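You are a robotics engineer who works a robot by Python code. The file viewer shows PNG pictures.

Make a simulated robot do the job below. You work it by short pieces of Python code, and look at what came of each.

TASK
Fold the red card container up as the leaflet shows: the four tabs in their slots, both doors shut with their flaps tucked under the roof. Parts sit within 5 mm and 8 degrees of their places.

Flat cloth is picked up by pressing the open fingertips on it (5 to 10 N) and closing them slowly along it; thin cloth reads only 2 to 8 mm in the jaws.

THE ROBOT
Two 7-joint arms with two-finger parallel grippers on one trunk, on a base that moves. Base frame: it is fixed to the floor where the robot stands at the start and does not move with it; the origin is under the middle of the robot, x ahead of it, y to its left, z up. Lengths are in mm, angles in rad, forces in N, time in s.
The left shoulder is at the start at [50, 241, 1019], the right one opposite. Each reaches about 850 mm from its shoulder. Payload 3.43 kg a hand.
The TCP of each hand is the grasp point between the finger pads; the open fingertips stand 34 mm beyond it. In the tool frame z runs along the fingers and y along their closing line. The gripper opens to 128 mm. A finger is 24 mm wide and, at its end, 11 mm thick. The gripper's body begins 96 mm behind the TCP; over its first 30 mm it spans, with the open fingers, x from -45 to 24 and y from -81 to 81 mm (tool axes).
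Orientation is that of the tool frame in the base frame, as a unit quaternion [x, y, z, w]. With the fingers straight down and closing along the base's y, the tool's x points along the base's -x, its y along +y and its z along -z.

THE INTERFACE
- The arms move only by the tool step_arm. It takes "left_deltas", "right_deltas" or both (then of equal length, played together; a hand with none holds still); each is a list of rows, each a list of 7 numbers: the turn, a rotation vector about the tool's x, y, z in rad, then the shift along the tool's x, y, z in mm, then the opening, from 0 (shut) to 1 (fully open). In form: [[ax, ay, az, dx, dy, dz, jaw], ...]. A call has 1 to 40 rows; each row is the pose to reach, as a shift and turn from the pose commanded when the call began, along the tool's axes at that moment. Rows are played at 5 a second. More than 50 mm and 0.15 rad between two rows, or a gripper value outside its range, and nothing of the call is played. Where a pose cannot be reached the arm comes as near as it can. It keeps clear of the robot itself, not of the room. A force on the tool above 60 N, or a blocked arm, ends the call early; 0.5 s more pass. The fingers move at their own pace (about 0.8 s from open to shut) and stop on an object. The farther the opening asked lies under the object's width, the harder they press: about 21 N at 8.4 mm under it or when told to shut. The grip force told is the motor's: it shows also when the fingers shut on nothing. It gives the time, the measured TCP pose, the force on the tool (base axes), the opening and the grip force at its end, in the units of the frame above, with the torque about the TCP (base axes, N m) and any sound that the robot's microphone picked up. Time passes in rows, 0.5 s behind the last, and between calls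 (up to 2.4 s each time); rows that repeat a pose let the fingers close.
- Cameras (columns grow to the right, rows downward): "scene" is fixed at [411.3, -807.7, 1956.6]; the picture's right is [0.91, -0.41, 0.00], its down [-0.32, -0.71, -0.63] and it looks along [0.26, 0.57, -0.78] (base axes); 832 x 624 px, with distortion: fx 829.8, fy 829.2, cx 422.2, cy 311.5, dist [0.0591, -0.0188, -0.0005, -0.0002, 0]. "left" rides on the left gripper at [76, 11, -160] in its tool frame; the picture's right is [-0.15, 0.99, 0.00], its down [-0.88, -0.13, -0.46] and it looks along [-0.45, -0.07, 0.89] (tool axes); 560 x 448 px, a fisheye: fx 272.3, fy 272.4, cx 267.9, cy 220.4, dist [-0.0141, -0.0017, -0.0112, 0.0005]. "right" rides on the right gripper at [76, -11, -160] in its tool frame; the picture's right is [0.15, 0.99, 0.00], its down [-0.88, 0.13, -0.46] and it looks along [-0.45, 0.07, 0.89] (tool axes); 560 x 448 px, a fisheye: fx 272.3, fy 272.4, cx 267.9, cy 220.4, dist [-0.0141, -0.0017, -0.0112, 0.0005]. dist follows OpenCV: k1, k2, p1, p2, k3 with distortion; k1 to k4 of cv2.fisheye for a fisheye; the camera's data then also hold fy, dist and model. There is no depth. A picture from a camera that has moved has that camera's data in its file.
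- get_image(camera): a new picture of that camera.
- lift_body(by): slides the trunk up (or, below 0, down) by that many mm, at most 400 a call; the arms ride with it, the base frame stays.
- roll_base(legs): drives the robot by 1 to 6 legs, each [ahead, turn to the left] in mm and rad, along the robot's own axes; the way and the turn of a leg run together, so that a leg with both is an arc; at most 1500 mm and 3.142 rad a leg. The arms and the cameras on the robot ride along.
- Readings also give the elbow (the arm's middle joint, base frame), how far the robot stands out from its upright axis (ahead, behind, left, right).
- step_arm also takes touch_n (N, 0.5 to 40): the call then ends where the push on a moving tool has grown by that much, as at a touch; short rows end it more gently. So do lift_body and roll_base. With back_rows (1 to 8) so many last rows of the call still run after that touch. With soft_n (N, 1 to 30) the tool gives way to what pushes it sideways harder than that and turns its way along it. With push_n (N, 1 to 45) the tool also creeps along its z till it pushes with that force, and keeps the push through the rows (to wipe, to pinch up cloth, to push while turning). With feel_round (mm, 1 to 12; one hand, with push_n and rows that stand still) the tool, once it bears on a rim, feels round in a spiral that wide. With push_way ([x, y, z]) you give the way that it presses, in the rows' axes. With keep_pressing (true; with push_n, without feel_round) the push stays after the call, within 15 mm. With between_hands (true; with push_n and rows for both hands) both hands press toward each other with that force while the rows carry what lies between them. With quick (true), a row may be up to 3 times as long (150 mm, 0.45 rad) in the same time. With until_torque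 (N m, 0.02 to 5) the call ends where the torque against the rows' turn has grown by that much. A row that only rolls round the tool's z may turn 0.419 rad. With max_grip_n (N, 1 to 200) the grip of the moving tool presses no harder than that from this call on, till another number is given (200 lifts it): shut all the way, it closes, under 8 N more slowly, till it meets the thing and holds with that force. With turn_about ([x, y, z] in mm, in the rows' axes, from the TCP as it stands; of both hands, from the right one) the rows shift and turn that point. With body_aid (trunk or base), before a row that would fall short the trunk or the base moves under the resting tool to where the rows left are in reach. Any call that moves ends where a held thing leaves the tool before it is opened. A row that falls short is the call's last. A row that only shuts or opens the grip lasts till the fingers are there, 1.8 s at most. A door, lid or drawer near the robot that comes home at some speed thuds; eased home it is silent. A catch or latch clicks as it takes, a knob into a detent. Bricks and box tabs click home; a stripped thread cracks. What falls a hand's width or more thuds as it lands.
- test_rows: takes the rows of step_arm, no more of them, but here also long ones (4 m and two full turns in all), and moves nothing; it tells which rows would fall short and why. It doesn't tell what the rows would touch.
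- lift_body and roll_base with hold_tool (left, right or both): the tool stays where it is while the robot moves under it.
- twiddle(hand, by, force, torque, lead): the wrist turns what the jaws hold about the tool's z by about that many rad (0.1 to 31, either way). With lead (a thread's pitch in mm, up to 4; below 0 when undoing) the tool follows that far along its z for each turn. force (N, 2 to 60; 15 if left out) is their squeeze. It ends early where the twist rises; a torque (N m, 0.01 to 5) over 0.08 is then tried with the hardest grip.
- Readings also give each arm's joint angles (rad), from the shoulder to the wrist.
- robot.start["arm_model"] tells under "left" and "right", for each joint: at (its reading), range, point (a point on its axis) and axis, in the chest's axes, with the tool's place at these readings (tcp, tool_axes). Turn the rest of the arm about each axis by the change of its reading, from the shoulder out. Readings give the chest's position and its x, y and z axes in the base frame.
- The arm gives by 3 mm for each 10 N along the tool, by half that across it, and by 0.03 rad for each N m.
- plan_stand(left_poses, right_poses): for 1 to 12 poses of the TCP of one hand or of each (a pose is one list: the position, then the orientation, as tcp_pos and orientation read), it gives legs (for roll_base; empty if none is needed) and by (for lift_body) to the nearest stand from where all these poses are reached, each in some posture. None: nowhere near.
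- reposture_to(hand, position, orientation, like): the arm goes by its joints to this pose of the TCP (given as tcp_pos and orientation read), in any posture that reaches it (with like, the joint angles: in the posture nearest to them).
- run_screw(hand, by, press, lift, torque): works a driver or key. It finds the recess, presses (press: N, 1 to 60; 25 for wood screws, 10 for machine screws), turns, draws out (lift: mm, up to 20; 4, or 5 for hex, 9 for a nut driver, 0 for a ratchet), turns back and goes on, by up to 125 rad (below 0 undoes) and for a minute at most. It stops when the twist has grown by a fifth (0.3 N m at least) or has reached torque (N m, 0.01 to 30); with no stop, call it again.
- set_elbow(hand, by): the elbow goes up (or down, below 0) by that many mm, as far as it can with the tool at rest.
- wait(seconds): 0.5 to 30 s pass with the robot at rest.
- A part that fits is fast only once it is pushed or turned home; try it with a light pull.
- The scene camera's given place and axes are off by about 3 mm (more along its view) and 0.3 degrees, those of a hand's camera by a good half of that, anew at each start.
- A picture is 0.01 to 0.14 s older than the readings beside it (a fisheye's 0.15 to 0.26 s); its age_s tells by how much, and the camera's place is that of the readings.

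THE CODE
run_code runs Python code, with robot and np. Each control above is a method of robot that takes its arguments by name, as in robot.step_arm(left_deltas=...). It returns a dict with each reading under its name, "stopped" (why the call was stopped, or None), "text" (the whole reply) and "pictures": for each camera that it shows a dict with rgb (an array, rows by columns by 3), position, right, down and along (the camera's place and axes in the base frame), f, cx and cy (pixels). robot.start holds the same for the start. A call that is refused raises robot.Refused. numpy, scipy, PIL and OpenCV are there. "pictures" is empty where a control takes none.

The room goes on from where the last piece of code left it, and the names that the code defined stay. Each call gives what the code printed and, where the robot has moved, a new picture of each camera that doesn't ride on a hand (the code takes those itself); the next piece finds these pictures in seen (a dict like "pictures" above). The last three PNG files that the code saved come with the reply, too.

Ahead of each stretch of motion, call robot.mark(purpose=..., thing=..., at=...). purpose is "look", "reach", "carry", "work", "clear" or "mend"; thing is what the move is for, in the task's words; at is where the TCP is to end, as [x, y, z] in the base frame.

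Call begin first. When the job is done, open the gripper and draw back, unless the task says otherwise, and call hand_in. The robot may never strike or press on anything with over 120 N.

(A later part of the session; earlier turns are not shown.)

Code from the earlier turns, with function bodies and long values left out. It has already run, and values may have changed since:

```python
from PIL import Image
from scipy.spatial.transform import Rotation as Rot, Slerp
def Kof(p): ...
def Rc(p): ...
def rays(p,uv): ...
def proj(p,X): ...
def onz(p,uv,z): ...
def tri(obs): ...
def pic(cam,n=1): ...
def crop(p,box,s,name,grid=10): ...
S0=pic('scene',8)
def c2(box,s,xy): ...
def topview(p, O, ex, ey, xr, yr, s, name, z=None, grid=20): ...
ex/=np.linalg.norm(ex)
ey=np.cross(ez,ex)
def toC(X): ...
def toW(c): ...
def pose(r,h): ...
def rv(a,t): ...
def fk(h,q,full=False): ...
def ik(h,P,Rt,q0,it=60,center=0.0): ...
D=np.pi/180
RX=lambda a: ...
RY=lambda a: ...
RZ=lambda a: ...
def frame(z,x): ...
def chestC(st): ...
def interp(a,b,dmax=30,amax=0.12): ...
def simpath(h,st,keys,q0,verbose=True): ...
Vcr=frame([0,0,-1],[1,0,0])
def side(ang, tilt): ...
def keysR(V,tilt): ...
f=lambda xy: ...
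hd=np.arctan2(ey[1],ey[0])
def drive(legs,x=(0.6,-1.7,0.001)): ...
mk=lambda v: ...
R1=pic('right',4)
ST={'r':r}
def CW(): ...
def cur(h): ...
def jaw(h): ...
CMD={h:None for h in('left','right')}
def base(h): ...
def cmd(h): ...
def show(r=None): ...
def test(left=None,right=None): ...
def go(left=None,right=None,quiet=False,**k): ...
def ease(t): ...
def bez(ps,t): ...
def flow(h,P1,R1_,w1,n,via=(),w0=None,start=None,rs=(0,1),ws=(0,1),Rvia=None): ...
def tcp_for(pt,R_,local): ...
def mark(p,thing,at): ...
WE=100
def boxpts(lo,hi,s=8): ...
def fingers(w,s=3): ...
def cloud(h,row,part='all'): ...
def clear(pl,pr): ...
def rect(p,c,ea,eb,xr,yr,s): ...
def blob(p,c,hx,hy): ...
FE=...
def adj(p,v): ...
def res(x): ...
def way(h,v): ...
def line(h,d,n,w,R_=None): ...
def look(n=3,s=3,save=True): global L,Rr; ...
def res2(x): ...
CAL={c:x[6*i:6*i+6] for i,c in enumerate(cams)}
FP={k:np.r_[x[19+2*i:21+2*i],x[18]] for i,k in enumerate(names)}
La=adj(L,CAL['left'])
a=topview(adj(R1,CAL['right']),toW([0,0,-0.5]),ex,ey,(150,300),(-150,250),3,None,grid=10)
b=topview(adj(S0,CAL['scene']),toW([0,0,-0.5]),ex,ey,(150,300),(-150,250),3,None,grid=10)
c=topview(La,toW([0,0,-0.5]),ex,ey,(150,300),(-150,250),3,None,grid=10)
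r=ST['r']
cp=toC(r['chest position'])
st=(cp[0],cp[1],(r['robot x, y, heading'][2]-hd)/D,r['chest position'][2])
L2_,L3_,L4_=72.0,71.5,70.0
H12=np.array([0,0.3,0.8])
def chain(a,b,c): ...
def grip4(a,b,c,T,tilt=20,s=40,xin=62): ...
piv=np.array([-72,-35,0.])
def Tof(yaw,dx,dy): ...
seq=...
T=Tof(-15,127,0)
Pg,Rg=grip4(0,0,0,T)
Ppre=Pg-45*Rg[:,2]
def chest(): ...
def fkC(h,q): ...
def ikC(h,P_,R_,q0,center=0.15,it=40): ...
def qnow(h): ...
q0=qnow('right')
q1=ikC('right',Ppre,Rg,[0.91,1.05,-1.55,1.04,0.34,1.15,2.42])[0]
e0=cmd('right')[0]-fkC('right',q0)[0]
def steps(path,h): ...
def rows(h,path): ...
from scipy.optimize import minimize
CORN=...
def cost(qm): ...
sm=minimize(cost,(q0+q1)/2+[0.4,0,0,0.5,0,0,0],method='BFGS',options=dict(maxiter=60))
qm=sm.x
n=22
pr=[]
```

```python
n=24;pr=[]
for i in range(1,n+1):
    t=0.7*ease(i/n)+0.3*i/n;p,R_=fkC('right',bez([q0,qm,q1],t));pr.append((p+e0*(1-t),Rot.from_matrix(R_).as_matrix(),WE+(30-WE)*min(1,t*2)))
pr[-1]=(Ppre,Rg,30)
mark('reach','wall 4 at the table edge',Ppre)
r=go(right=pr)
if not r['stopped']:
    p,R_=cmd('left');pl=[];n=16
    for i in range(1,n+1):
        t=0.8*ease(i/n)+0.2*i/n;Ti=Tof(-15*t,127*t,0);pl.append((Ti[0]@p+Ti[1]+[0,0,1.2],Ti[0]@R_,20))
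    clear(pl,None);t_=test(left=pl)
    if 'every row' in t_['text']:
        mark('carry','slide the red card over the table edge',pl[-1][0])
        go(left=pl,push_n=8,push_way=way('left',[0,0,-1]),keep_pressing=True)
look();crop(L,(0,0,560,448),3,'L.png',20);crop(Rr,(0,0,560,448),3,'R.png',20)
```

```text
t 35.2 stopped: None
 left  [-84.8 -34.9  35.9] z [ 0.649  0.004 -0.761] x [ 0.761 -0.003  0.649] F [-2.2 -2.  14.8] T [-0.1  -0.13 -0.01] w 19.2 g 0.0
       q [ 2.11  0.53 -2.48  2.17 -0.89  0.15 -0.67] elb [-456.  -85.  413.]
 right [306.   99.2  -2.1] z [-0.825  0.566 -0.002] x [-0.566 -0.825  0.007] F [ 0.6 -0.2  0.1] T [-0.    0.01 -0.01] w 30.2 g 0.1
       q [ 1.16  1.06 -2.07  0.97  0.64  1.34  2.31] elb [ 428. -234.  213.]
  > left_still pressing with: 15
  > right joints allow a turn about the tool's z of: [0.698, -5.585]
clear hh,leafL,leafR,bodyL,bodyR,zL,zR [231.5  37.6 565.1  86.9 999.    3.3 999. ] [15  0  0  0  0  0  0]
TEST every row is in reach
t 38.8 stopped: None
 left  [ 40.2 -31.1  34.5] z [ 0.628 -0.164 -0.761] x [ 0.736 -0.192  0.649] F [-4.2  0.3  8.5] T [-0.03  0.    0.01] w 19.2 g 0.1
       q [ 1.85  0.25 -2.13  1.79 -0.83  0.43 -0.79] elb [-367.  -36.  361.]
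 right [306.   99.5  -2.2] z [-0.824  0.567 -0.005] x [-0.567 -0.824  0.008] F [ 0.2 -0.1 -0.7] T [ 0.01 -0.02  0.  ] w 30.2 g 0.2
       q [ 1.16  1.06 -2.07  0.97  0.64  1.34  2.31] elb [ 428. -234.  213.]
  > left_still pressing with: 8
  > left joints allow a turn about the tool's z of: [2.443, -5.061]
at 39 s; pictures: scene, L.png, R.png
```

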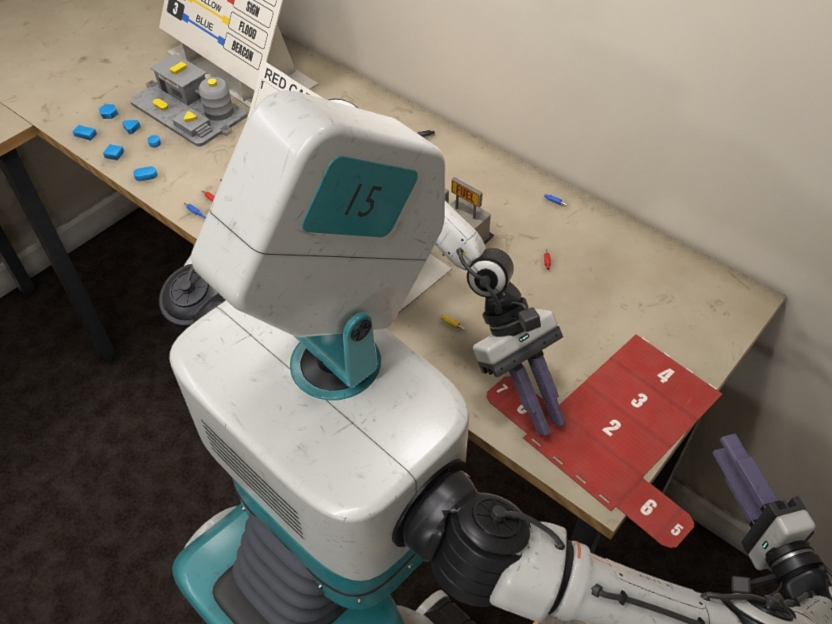

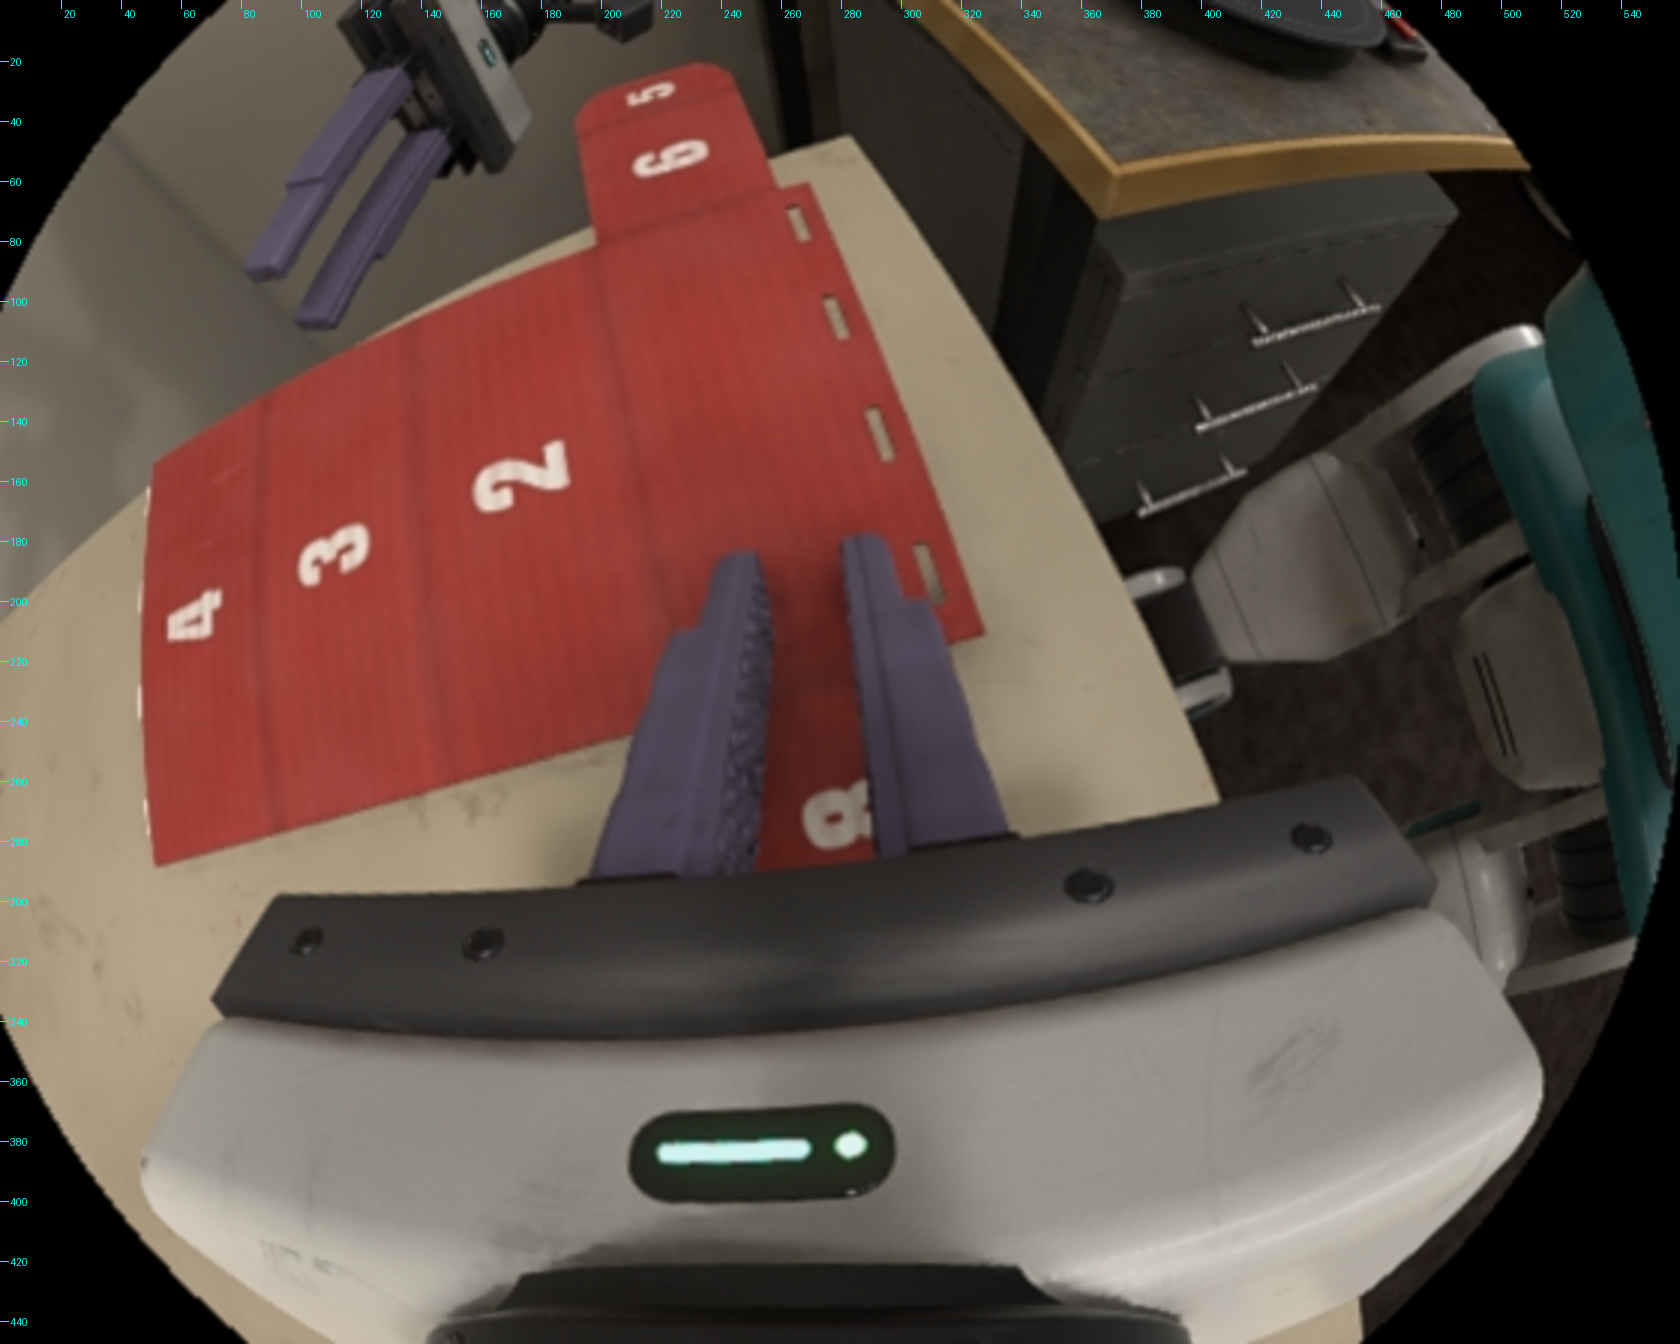

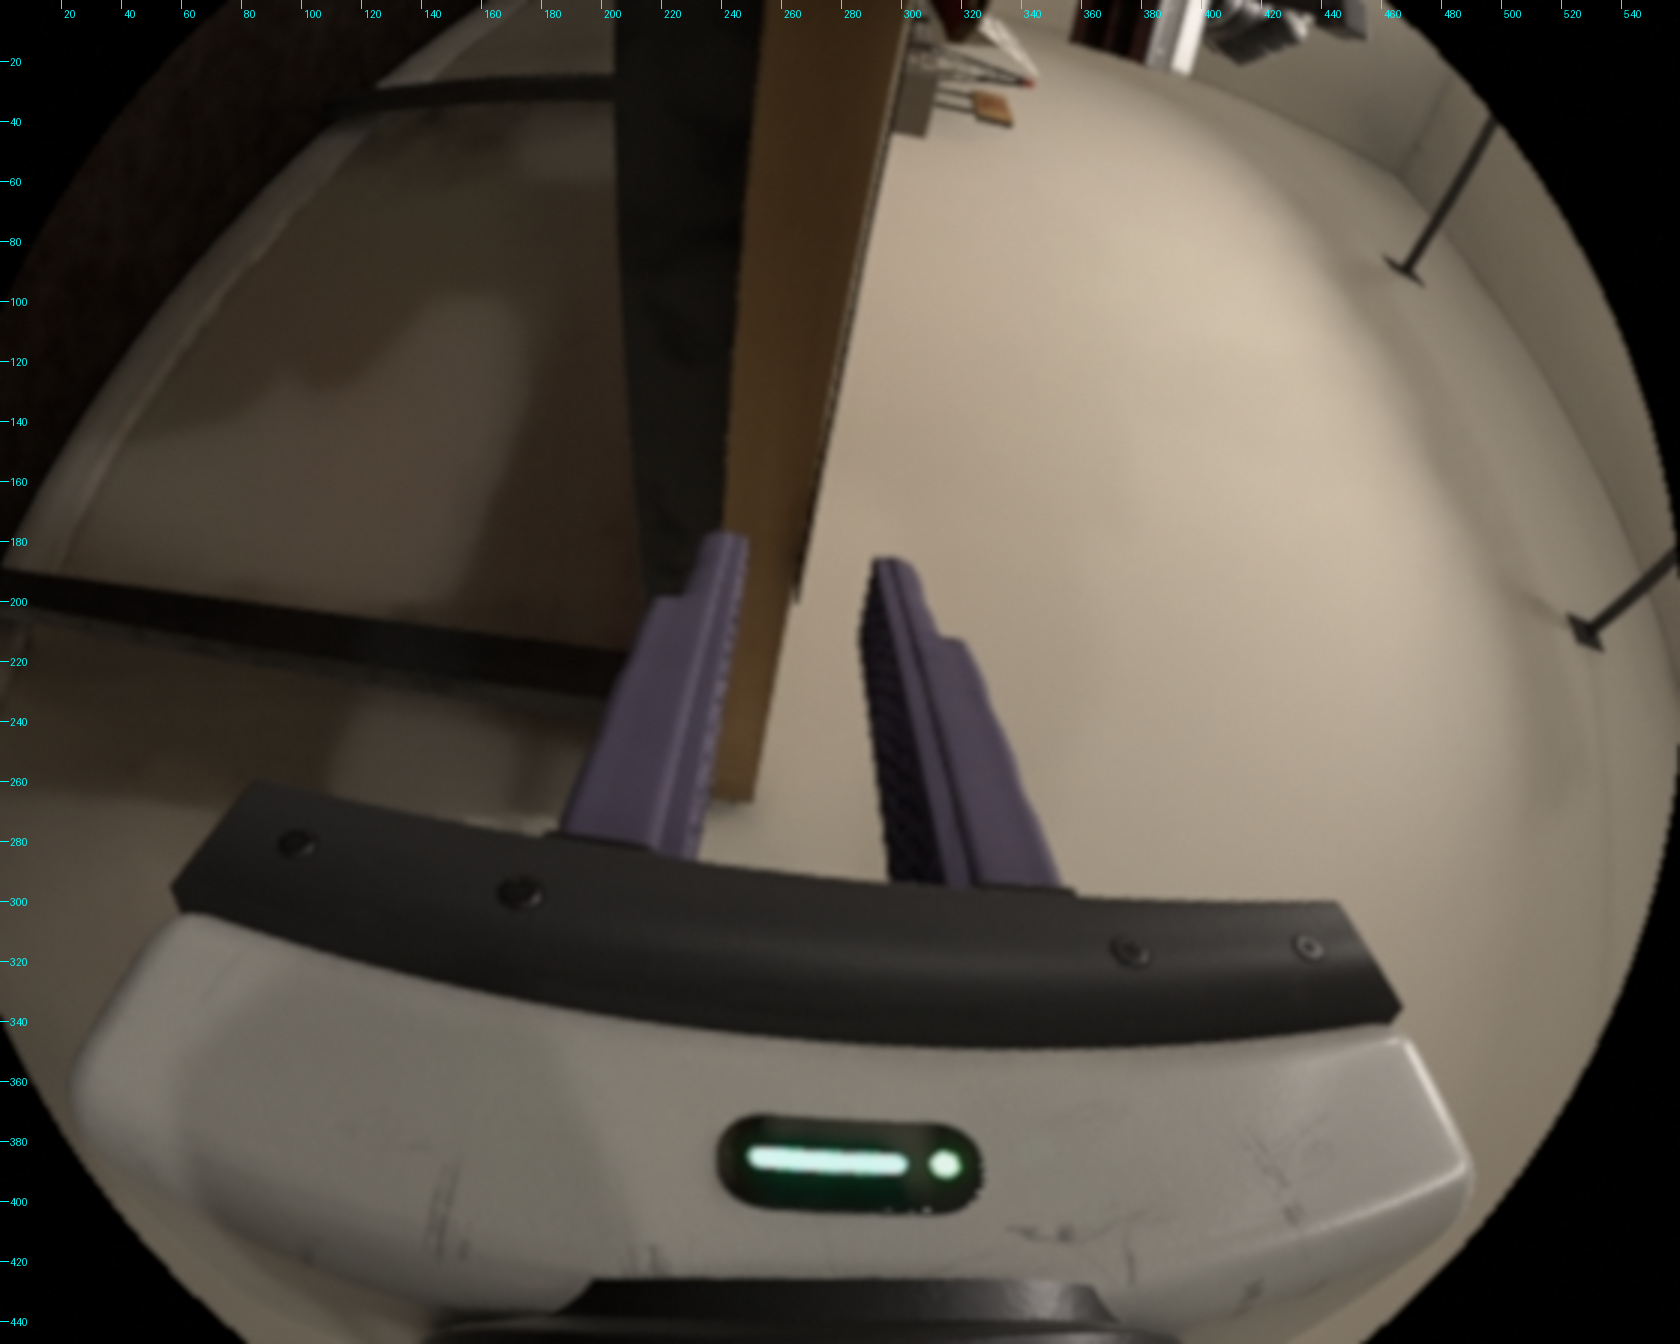

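```python
def TT(T,p): return np.array(p,float)@T[0].T+T[1]
def blobT(p,T,c,hx,hy):
    c=np.array(c,float);ea,eb=CW()@T[0][:,0],CW()@T[0][:,1]
    for it in range(5):
        a,X,Y=rect(p,toW(TT(T,c)),ea,eb,(-hx,hx+.01),(-hy,hy+.01),4);g=a[...,1]
        lo=np.percentile(g,30);hi=np.percentile(g,98);w=np.clip((g-lo)/(hi-lo)-0.25,0,0.5)
        c=c+[(w*X).sum()/w.sum(),(w*Y).sum()/w.sum(),0]
    return TT(T,c)
def fit2(A,B):
    A=np.array(A)[:,:2];B=np.array(B)[:,:2];a=A-A.mean(0);b=B-B.mean(0)
    th=np.arctan2((a[:,0]*b[:,1]-a[:,1]*b[:,0]).sum(),(a*b).sum());R_=RZ(th/D);t=np.r_[B.mean(0)-R_[:2,:2]@A.mean(0),0]
    return (R_,t),th/D,np.abs(A@R_[:2,:2].T+t[:2]-B).max()
def fitT(p,T,ks):
    for it in range(2):T,th,e=fit2([FP[k] for k in ks],[blobT(p,T,FP[k],*FE[k][1:]) for k in ks])
    print('yaw',round(th,2),'t',T[1].round(1),'err',round(e,2));return T
S=adj(pic('scene',6),CAL['scene']);La=adj(L,CAL['left'])
Ti=fit2([FP['4'],FP['2'],FP['6']],toC(onz(S,[(665,376),(611,428),(648,508)],822)))[0]
Ts=fitT(S,Ti,['2','3','4','6','5','7','s2','s3','s4']);Tl=fitT(La,Ti,['2','3','4','6','s2','s3','s4'])
crop(Rr,(230,0,340,220),6,'a.png')
```

```text
yaw -5.78 t [126.8  -7.4   0. ] err 0.6
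yaw -5.91 t [126.4  -6.1   0. ] err 0.96
at 39 s; pictures: a.png
```

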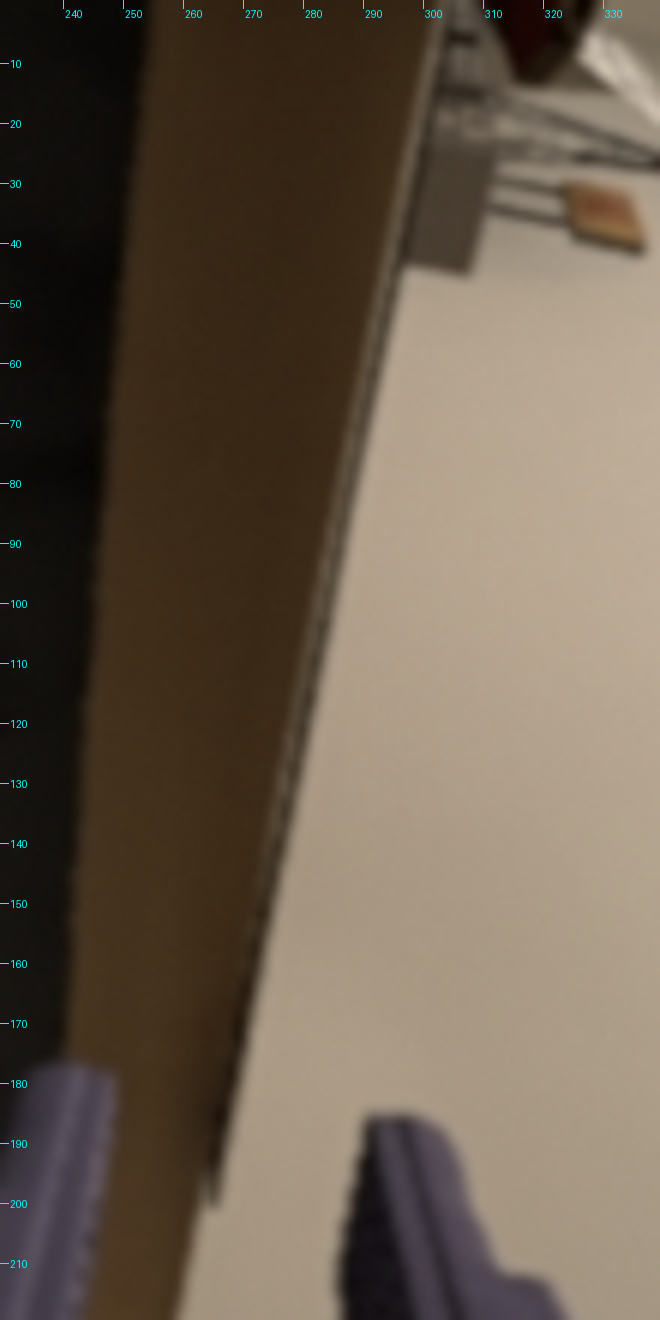

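```python
p,R_=cmd('left');c0=p+R_@[-12,0,34];pl=[];n=8
for i in range(1,n+1):
    t=0.8*ease(i/n)+0.2*i/n;Ri=RZ(-14.6)@RY(-10*t)@RZ(14.6)@R_;pl.append((tcp_for(c0+np.array([34,-35,0])*t,Ri,[-12,0,34]),Ri,20))
clear(pl,None)
mark('carry','slide the red card over the table edge',pl[-1][0])
go(left=pl,push_n=12,push_way=way('left',[0,0,-1]),keep_pressing=True)
look(save=False);S=adj(pic('scene',6),CAL['scene']);La=adj(L,CAL['left'])
Ti=(Ts[0],Ts[1]+[33,-34,0])
Ts=fitT(S,Ti,['2','3','4','6','5','s2','s3']);Tl=fitT(La,Ts,['2','3','4','6','s2','s3'])
crop(L,(0,0,560,448),3,'L.png',20)
```

```text
clear hh,leafL,leafR,bodyL,bodyR,zL,zR [230.6 120.2 565.3  63.1 999.    0.8 999. ] [5 0 0 7 0 0 0]
t 40.7 stopped: None
 left  [ 70.3 -64.6  33.1] z [ 0.75  -0.197 -0.631] x [ 0.609 -0.166  0.776] F [0.8 1.3 9.2] T [-0.02 -0.18  0.01] w 19.0 g 0.1
       q [ 1.71  0.27 -2.08  1.84 -0.86  0.28 -0.84] elb [-371.  -30.  319.]
 right [306.3  99.5  -2.4] z [-0.823  0.568 -0.005] x [-0.568 -0.823  0.01 ] F [-0.3 -0.1 -0.2] T [ 0.03  0.01 -0.01] w 30.2 g 0.0
       q [ 1.16  1.06 -2.07  0.97  0.64  1.34  2.31] elb [ 428. -234.  213.]
  > left_still pressing with: 12
  > left joints allow a turn about the tool's z of: [2.443, -5.585]
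yaw -1.82 t [149.  -28.6   0. ] err 22.49
yaw -1.72 t [149.9 -26.5   0. ] err 15.32
at 41 s; pictures: scene, L.png
```

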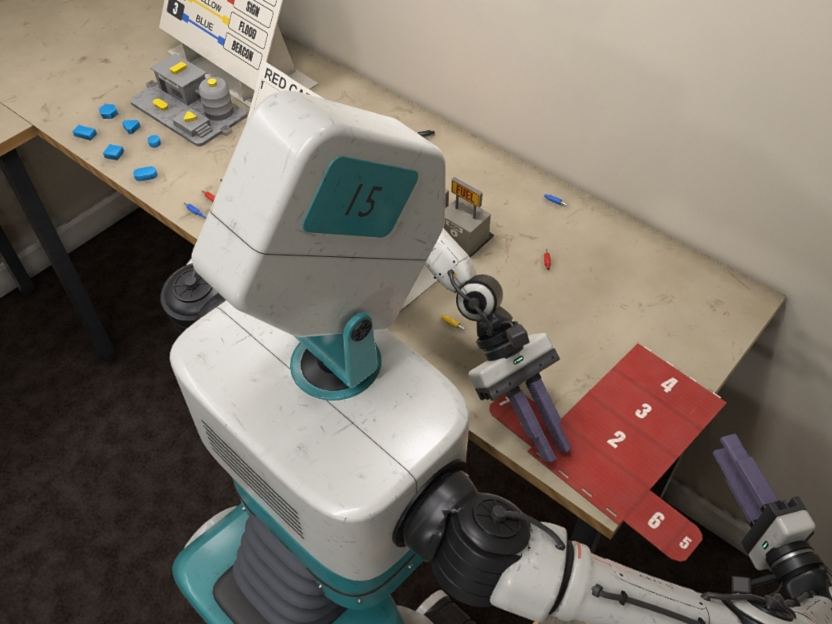

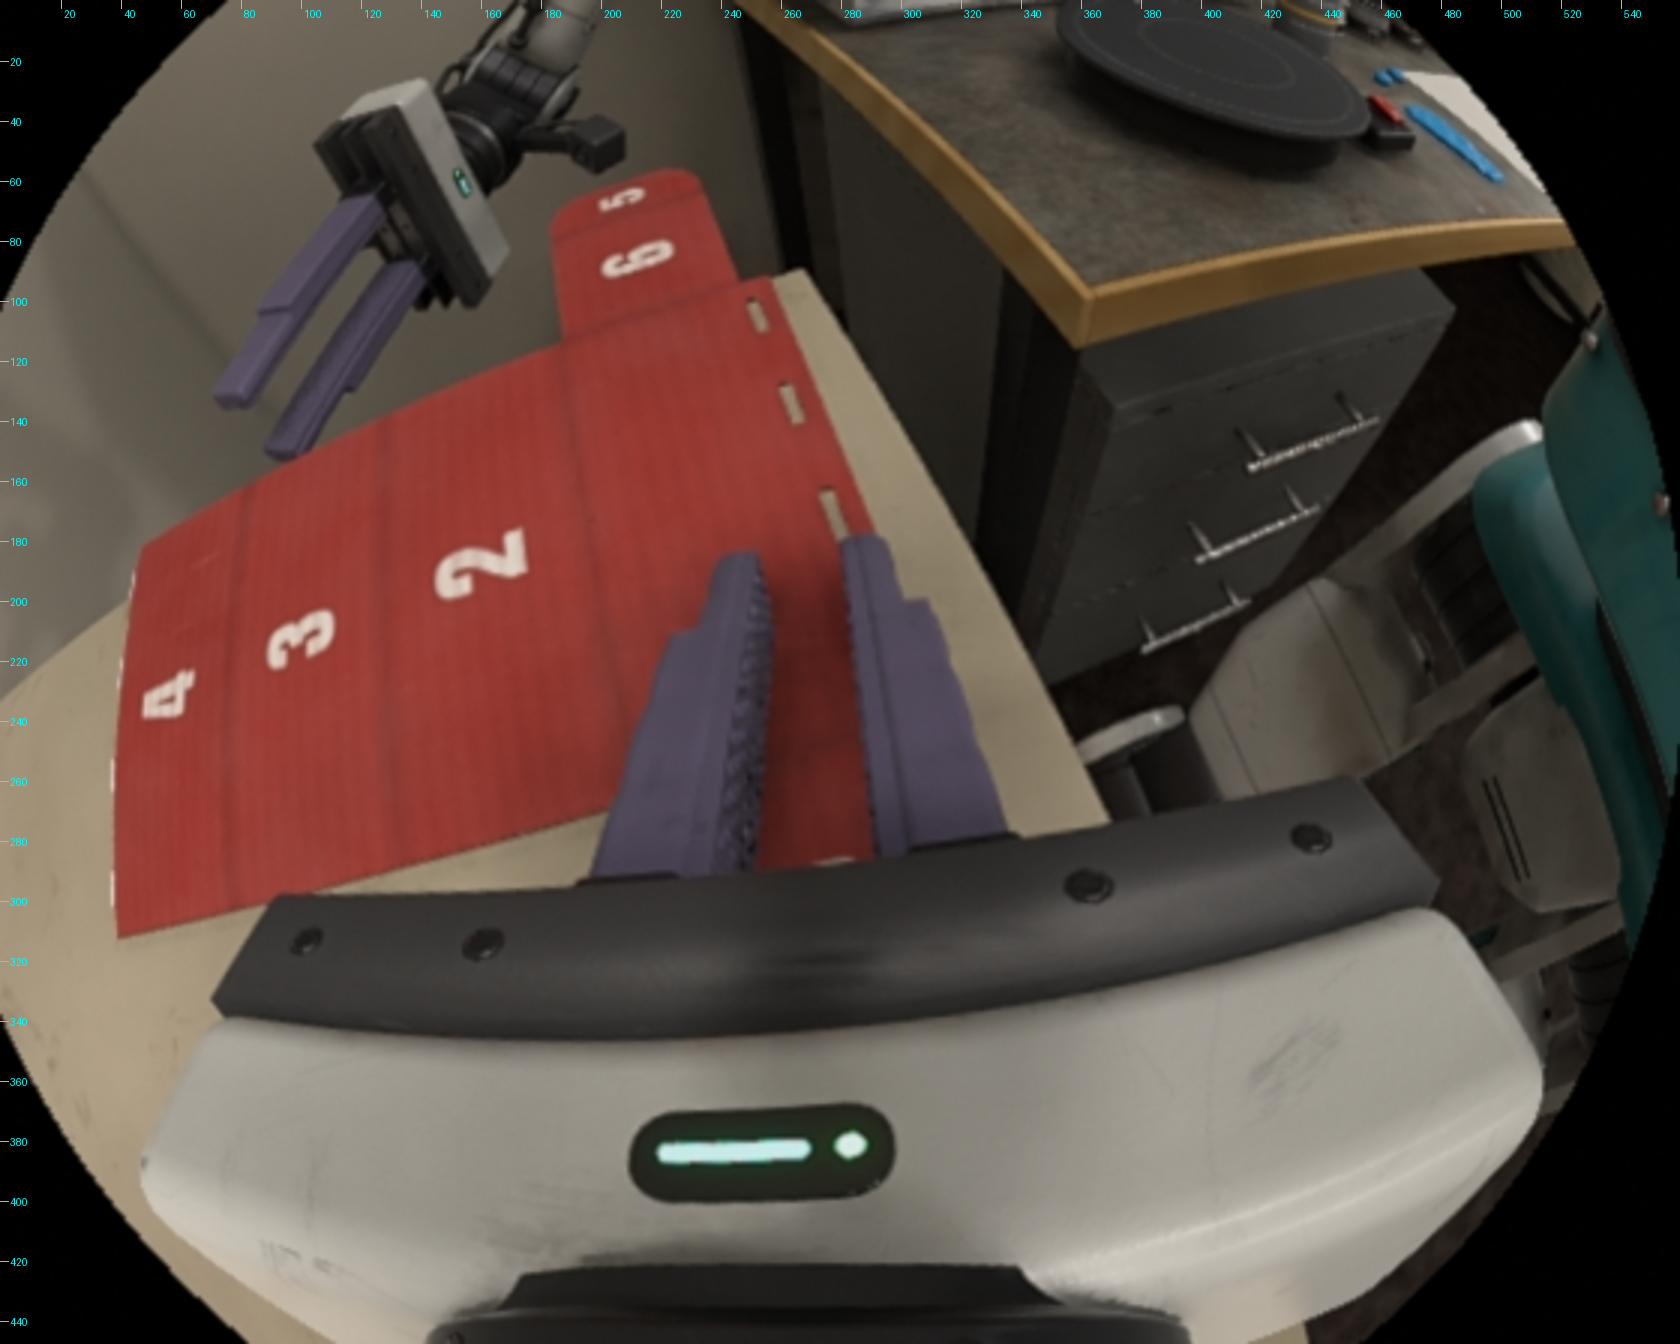

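```python
Ti=fit2([FP['4'],FP['2'],FP['6']],toC(onz(S,[(668,386),(616,439),(656,520)],822)))[0]
Ts=fitT(S,Ti,['2','3','4','6','5','s2','s3']);Tl=fitT(La,Ts,['2','3','4','6','s3','s4'])
def inv(T,p): return (np.array(p,float)-T[1])@T[0]
p,R_=cur('left');print('left contact in card',inv(Ts,p+R_@[-12,0,34]))
print('corners',TT(Ts,[[86.5,214,0],[86.5,144,0],[86.5,0,0],[86.5,-79,0],[183,-10,0]]))
```

```text
yaw -4.4 t [144.6 -20.8   0. ] err 1.49
yaw -4.24 t [145.3 -19.9   0. ] err 1.22
left contact in card [-52.254 -52.688   2.332]
corners [[ 247.321  185.893    0.   ]
 [ 241.945  116.1      0.   ]
 [ 230.886  -27.475    0.   ]
 [ 224.819 -106.241    0.   ]
 [ 326.333  -44.856    0.   ]]
at 41 s; pictures: none, as the robot has not moved
```

```python
RLh=RZ(-4.4)@RY(-50)@Vcr;PLh=tcp_for(TT(Ts,[-74,-34,2.2]),RLh,[-12,0,34])
p,R_=cmd('left')
pl=flow('left',PLh+[0,0,4.5],RLh,20,7,via=[p+[0,0,16],PLh+[0,0,12]],w0=20,rs=(0.2,1))
mark('mend','hold the floor of the red card container down',PLh)
go(left=pl)
p,R_=cur('left');print('left contact in card',inv(Ts,p+R_@[-12,0,34]))
CMD['left']=None;p,R_=cmd('left');corr=(PLh-p)*[1,1,0]*0.7
pl=[(p+corr,R_,20)]*5+[(p+corr+np.array([19,-20,0])*(0.8*ease(i/7)+0.2*i/7),R_,20) for i in range(1,8)]
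mark('carry','slide the red card over the table edge',pl[-1][0])
go(left=pl,push_n=12,push_way=way('left',[0,0,-1]),keep_pressing=True)
look(save=False);S=adj(pic('scene',6),CAL['scene']);La=adj(L,CAL['left'])
Ti=(Ts[0],Ts[1]+[17,-18,0])
Ts=fitT(S,Ti,['2','3','4','6','5']);Tl=fitT(La,Ts,['2','3','4','6','5'])
p,R_=cur('left');print('left contact in card',inv(Ts,p+R_@[-12,0,34]))
print('corners',TT(Ts,[[86.5,214,0],[86.5,144,0],[86.5,0,0],[86.5,-79,0],[183,-10,0]]))
crop(L,(0,0,560,448),3,'L.png',20)
```

```text
t 42.3 stopped: None
 left  [ 50.  -49.   33.4] z [ 0.759 -0.061 -0.648] x [ 0.647 -0.047  0.761] F [-0.8 -0.2 -0.4] T [-0.02 -0.    0.  ] w 19.4 g 0.0
       q [ 1.9   0.24 -2.27  1.96 -0.83  0.03 -0.65] elb [-368.  -40.  372.]
 right [304.7  98.5  -2.3] z [-0.823  0.568 -0.005] x [-0.568 -0.823  0.01 ] F [-0.2  0.4  0.8] T [-0.01 -0.03  0.01] w 30.2 g 0.2
       q [ 1.16  1.06 -2.07  0.97  0.64  1.34  2.31] elb [ 428. -234.  213.]
  > left joints allow a turn about the tool's z of: [4.363, -5.76]
left contact in card [-74.093 -35.506   2.219]
t 45.2 stopped: None
 left  [ 68.6 -66.1  32.6] z [ 0.763 -0.056 -0.644] x [ 0.642 -0.048  0.765] F [-1.1  0.1  9.8] T [-0.03 -0.15  0.03] w 19.4 g 0.0
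       q [ 1.95  0.12 -2.32  1.97 -0.78 -0.08 -0.61] elb [-331.  -41.  390.]
 right [304.4  98.3  -2.2] z [-0.823  0.568 -0.005] x [-0.568 -0.823  0.01 ] F [-0.1  0.5 -0.3] T [-0.02  0.01 -0.05] w 30.2 g 0.2
       q [ 1.16  1.06 -2.07  0.97  0.64  1.34  2.31] elb [ 428. -234.  213.]
  > left_still pressing with: 12
  > left joints allow a turn about the tool's z of: [3.142, -6.283]
yaw -4.48 t [144.4 -20.6   0. ] err 0.16
yaw -4.52 t [143.6 -20.3   0. ] err 0.67
left contact in card [-53.79  -51.153   1.531]
corners [[ 247.378  185.943    0.   ]
 [ 241.912  116.157    0.   ]
 [ 230.669  -27.403    0.   ]
 [ 224.501 -106.162    0.   ]
 [ 326.094  -44.907    0.   ]]
at 45 s; pictures: scene, L.png
```

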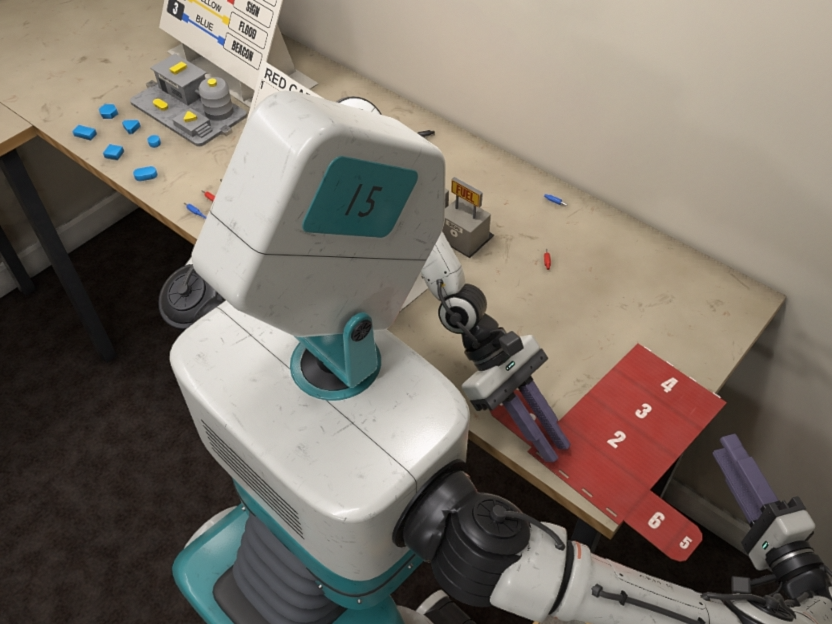

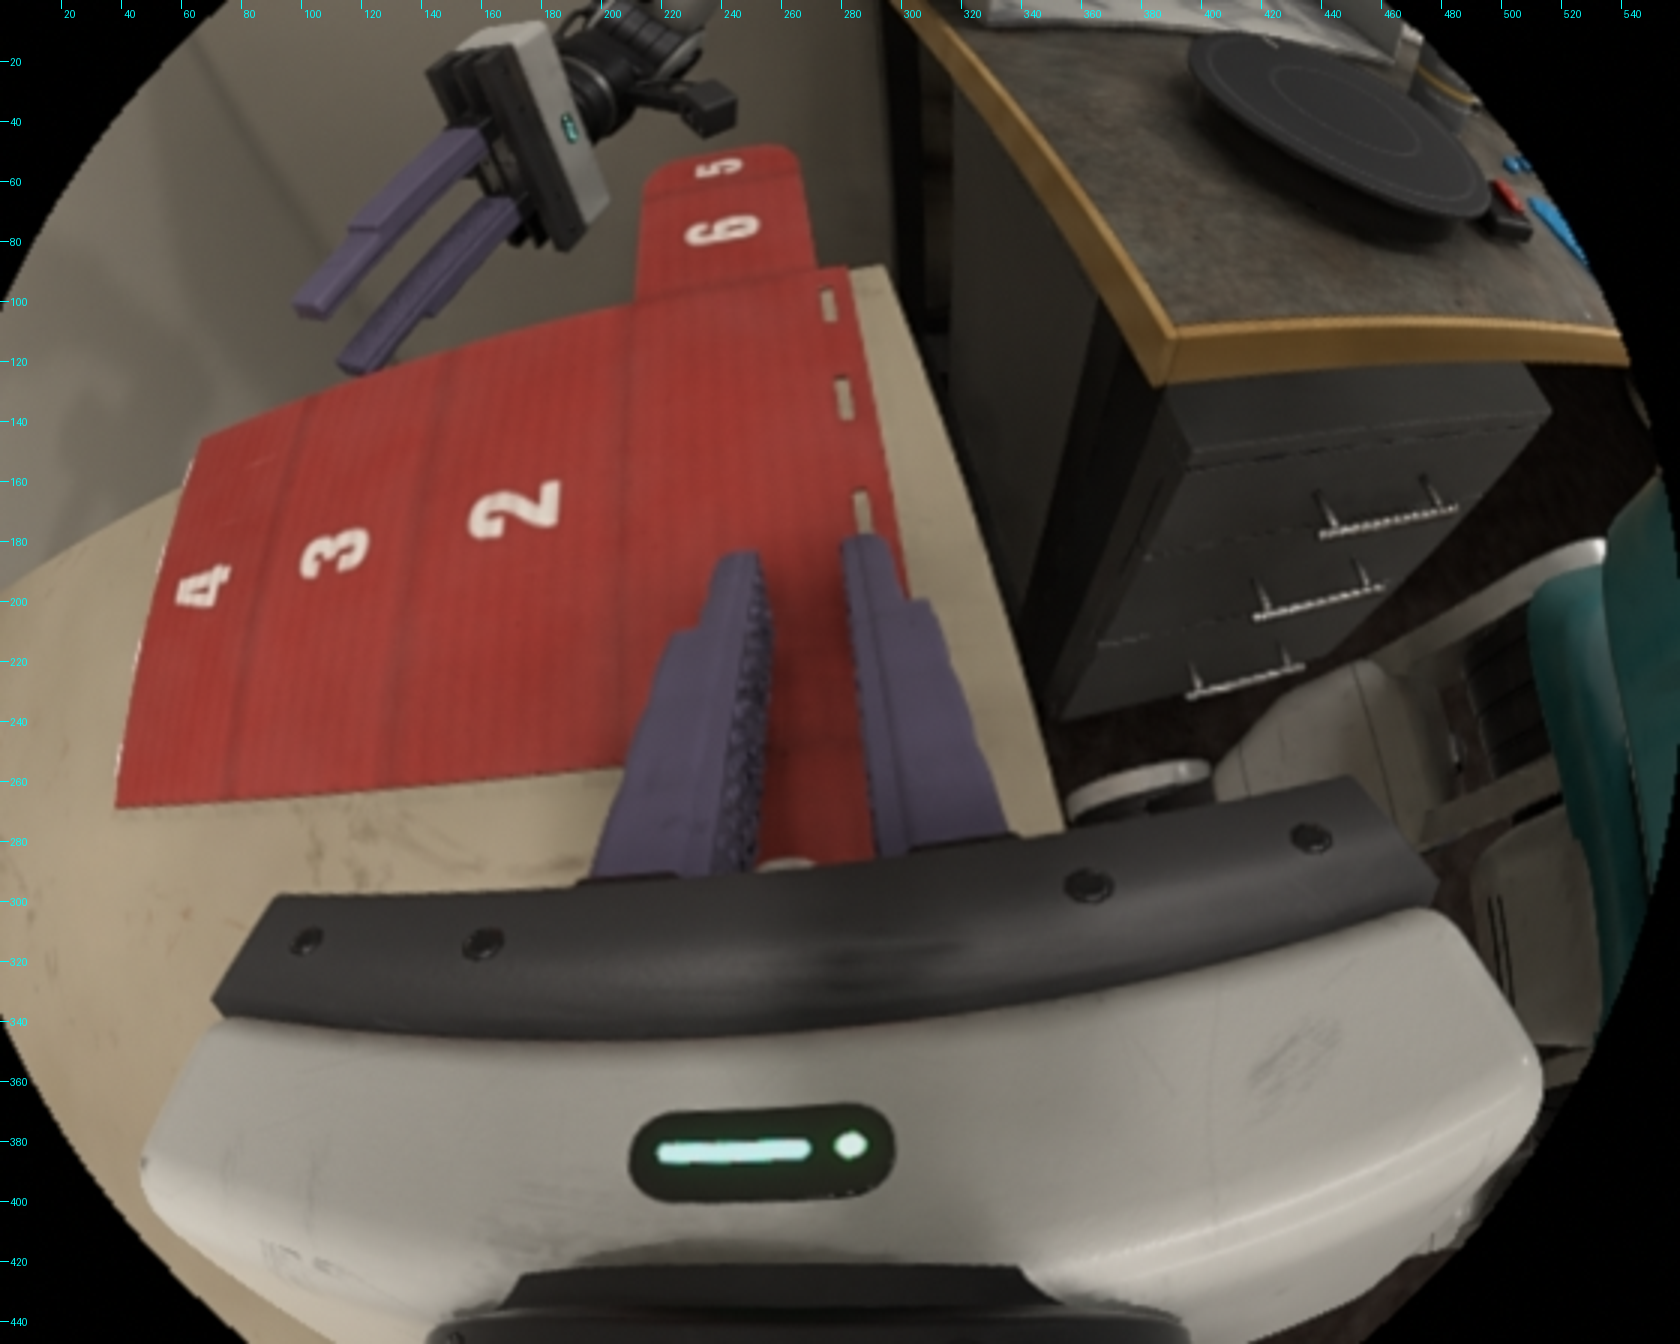

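```python
RLh=RZ(-6)@RY(-38)@Vcr;PLh=tcp_for(TT(Ts,[-78,-33.5,2.2]),RLh,[-12,0,34]);WL=15
p,R_=cmd('left')
pl=flow('left',PLh+[0,0,7],RLh,WL,8,via=[p+[0,0,22],PLh+[0,0,14]],w0=20,rs=(0.15,1),ws=(0.3,0.35))
mark('mend','hold the floor of the red card container down',PLh)
go(left=pl)
p,R_=cur('left');print('left contact in card',inv(Ts,p+R_@[-12,0,34]))
CMD['left']=None;p,R_=cmd('left');corr=(PLh-p)*[1,1,0]*0.7
pl=[(p+corr,R_,WL)]*5+[(p+corr+np.array([21,-21,0])*(0.8*ease(i/7)+0.2*i/7),R_,WL) for i in range(1,8)]
mark('carry','slide the red card over the table edge',pl[-1][0])
go(left=pl,push_n=12,push_way=way('left',[0,0,-1]),keep_pressing=True)
look(save=False);S=adj(pic('scene',6),CAL['scene']);La=adj(L,CAL['left'])
Ti=(Ts[0],Ts[1]+[17,-17,0])
Ts=fitT(S,Ti,['2','3','4','6','5']);Tl=fitT(La,Ts,['2','3','4','6','5'])
p,R_=cur('left');print('left contact in card',inv(Ts,p+R_@[-12,0,34]))
print('corners',TT(Ts,[[86.5,214,0],[86.5,144,0],[86.5,0,0],[86.5,-79,0],[183,-10,0]]))
crop(L,(0,0,560,448),3,'L.png',20)
```

```text
t 47.2 stopped: None
 left  [ 54.4 -49.3  38.7] z [ 0.602 -0.071 -0.796] x [ 0.791 -0.083  0.606] F [-0.  -0.1 -0.6] T [-0.02  0.01 -0.02] w 15.4 g 0.0
       q [ 2.06  0.07 -2.3   1.89 -0.73  0.2  -0.56] elb [-313.  -58.  423.]
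 right [304.6  98.5  -2.4] z [-0.823  0.568 -0.005] x [-0.568 -0.823  0.01 ] F [-0.3  0.6 -0.2] T [0. 0. 0.] w 30.2 g 0.0
       q [ 1.16  1.06 -2.07  0.97  0.64  1.34  2.31] elb [ 428. -234.  213.]
  > left joints allow a turn about the tool's z of: [2.793, -5.236]
left contact in card [-76.457 -36.135   4.379]
t 49.9 stopped: None
 left  [ 73.5 -64.8  35.3] z [ 0.61  -0.063 -0.79 ] x [ 0.786 -0.085  0.613] F [-3.7  3.5 11.7] T [ 0.09 -0.01  0.05] w 15.4 g 0.0
       q [ 2.1  -0.02 -2.31  1.89 -0.71  0.12 -0.5 ] elb [-285.  -65.  435.]
 right [304.2  98.4  -2. ] z [-0.824  0.567 -0.005] x [-0.567 -0.824  0.008] F [-0.   0.1  0.7] T [ 0.01 -0.    0.  ] w 30.2 g 0.0
       q [ 1.16  1.06 -2.07  0.97  0.64  1.34  2.31] elb [ 428. -234.  213.]
  > left_still pressing with: 12
  > left joints allow a turn about the tool's z of: [2.967, -4.014]
yaw -3.36 t [163.1 -33.6   0. ] err 0.21
yaw -3.35 t [163.1 -31.7   0. ] err 1.4
left contact in card [-76.254 -36.859   1.08 ]
corners [[ 261.936  175.014    0.   ]
 [ 257.838  105.134    0.   ]
 [ 249.408  -38.619    0.   ]
 [ 244.783 -117.483    0.   ]
 [ 345.157  -54.251    0.   ]]
at 50 s; pictures: scene, L.png
```

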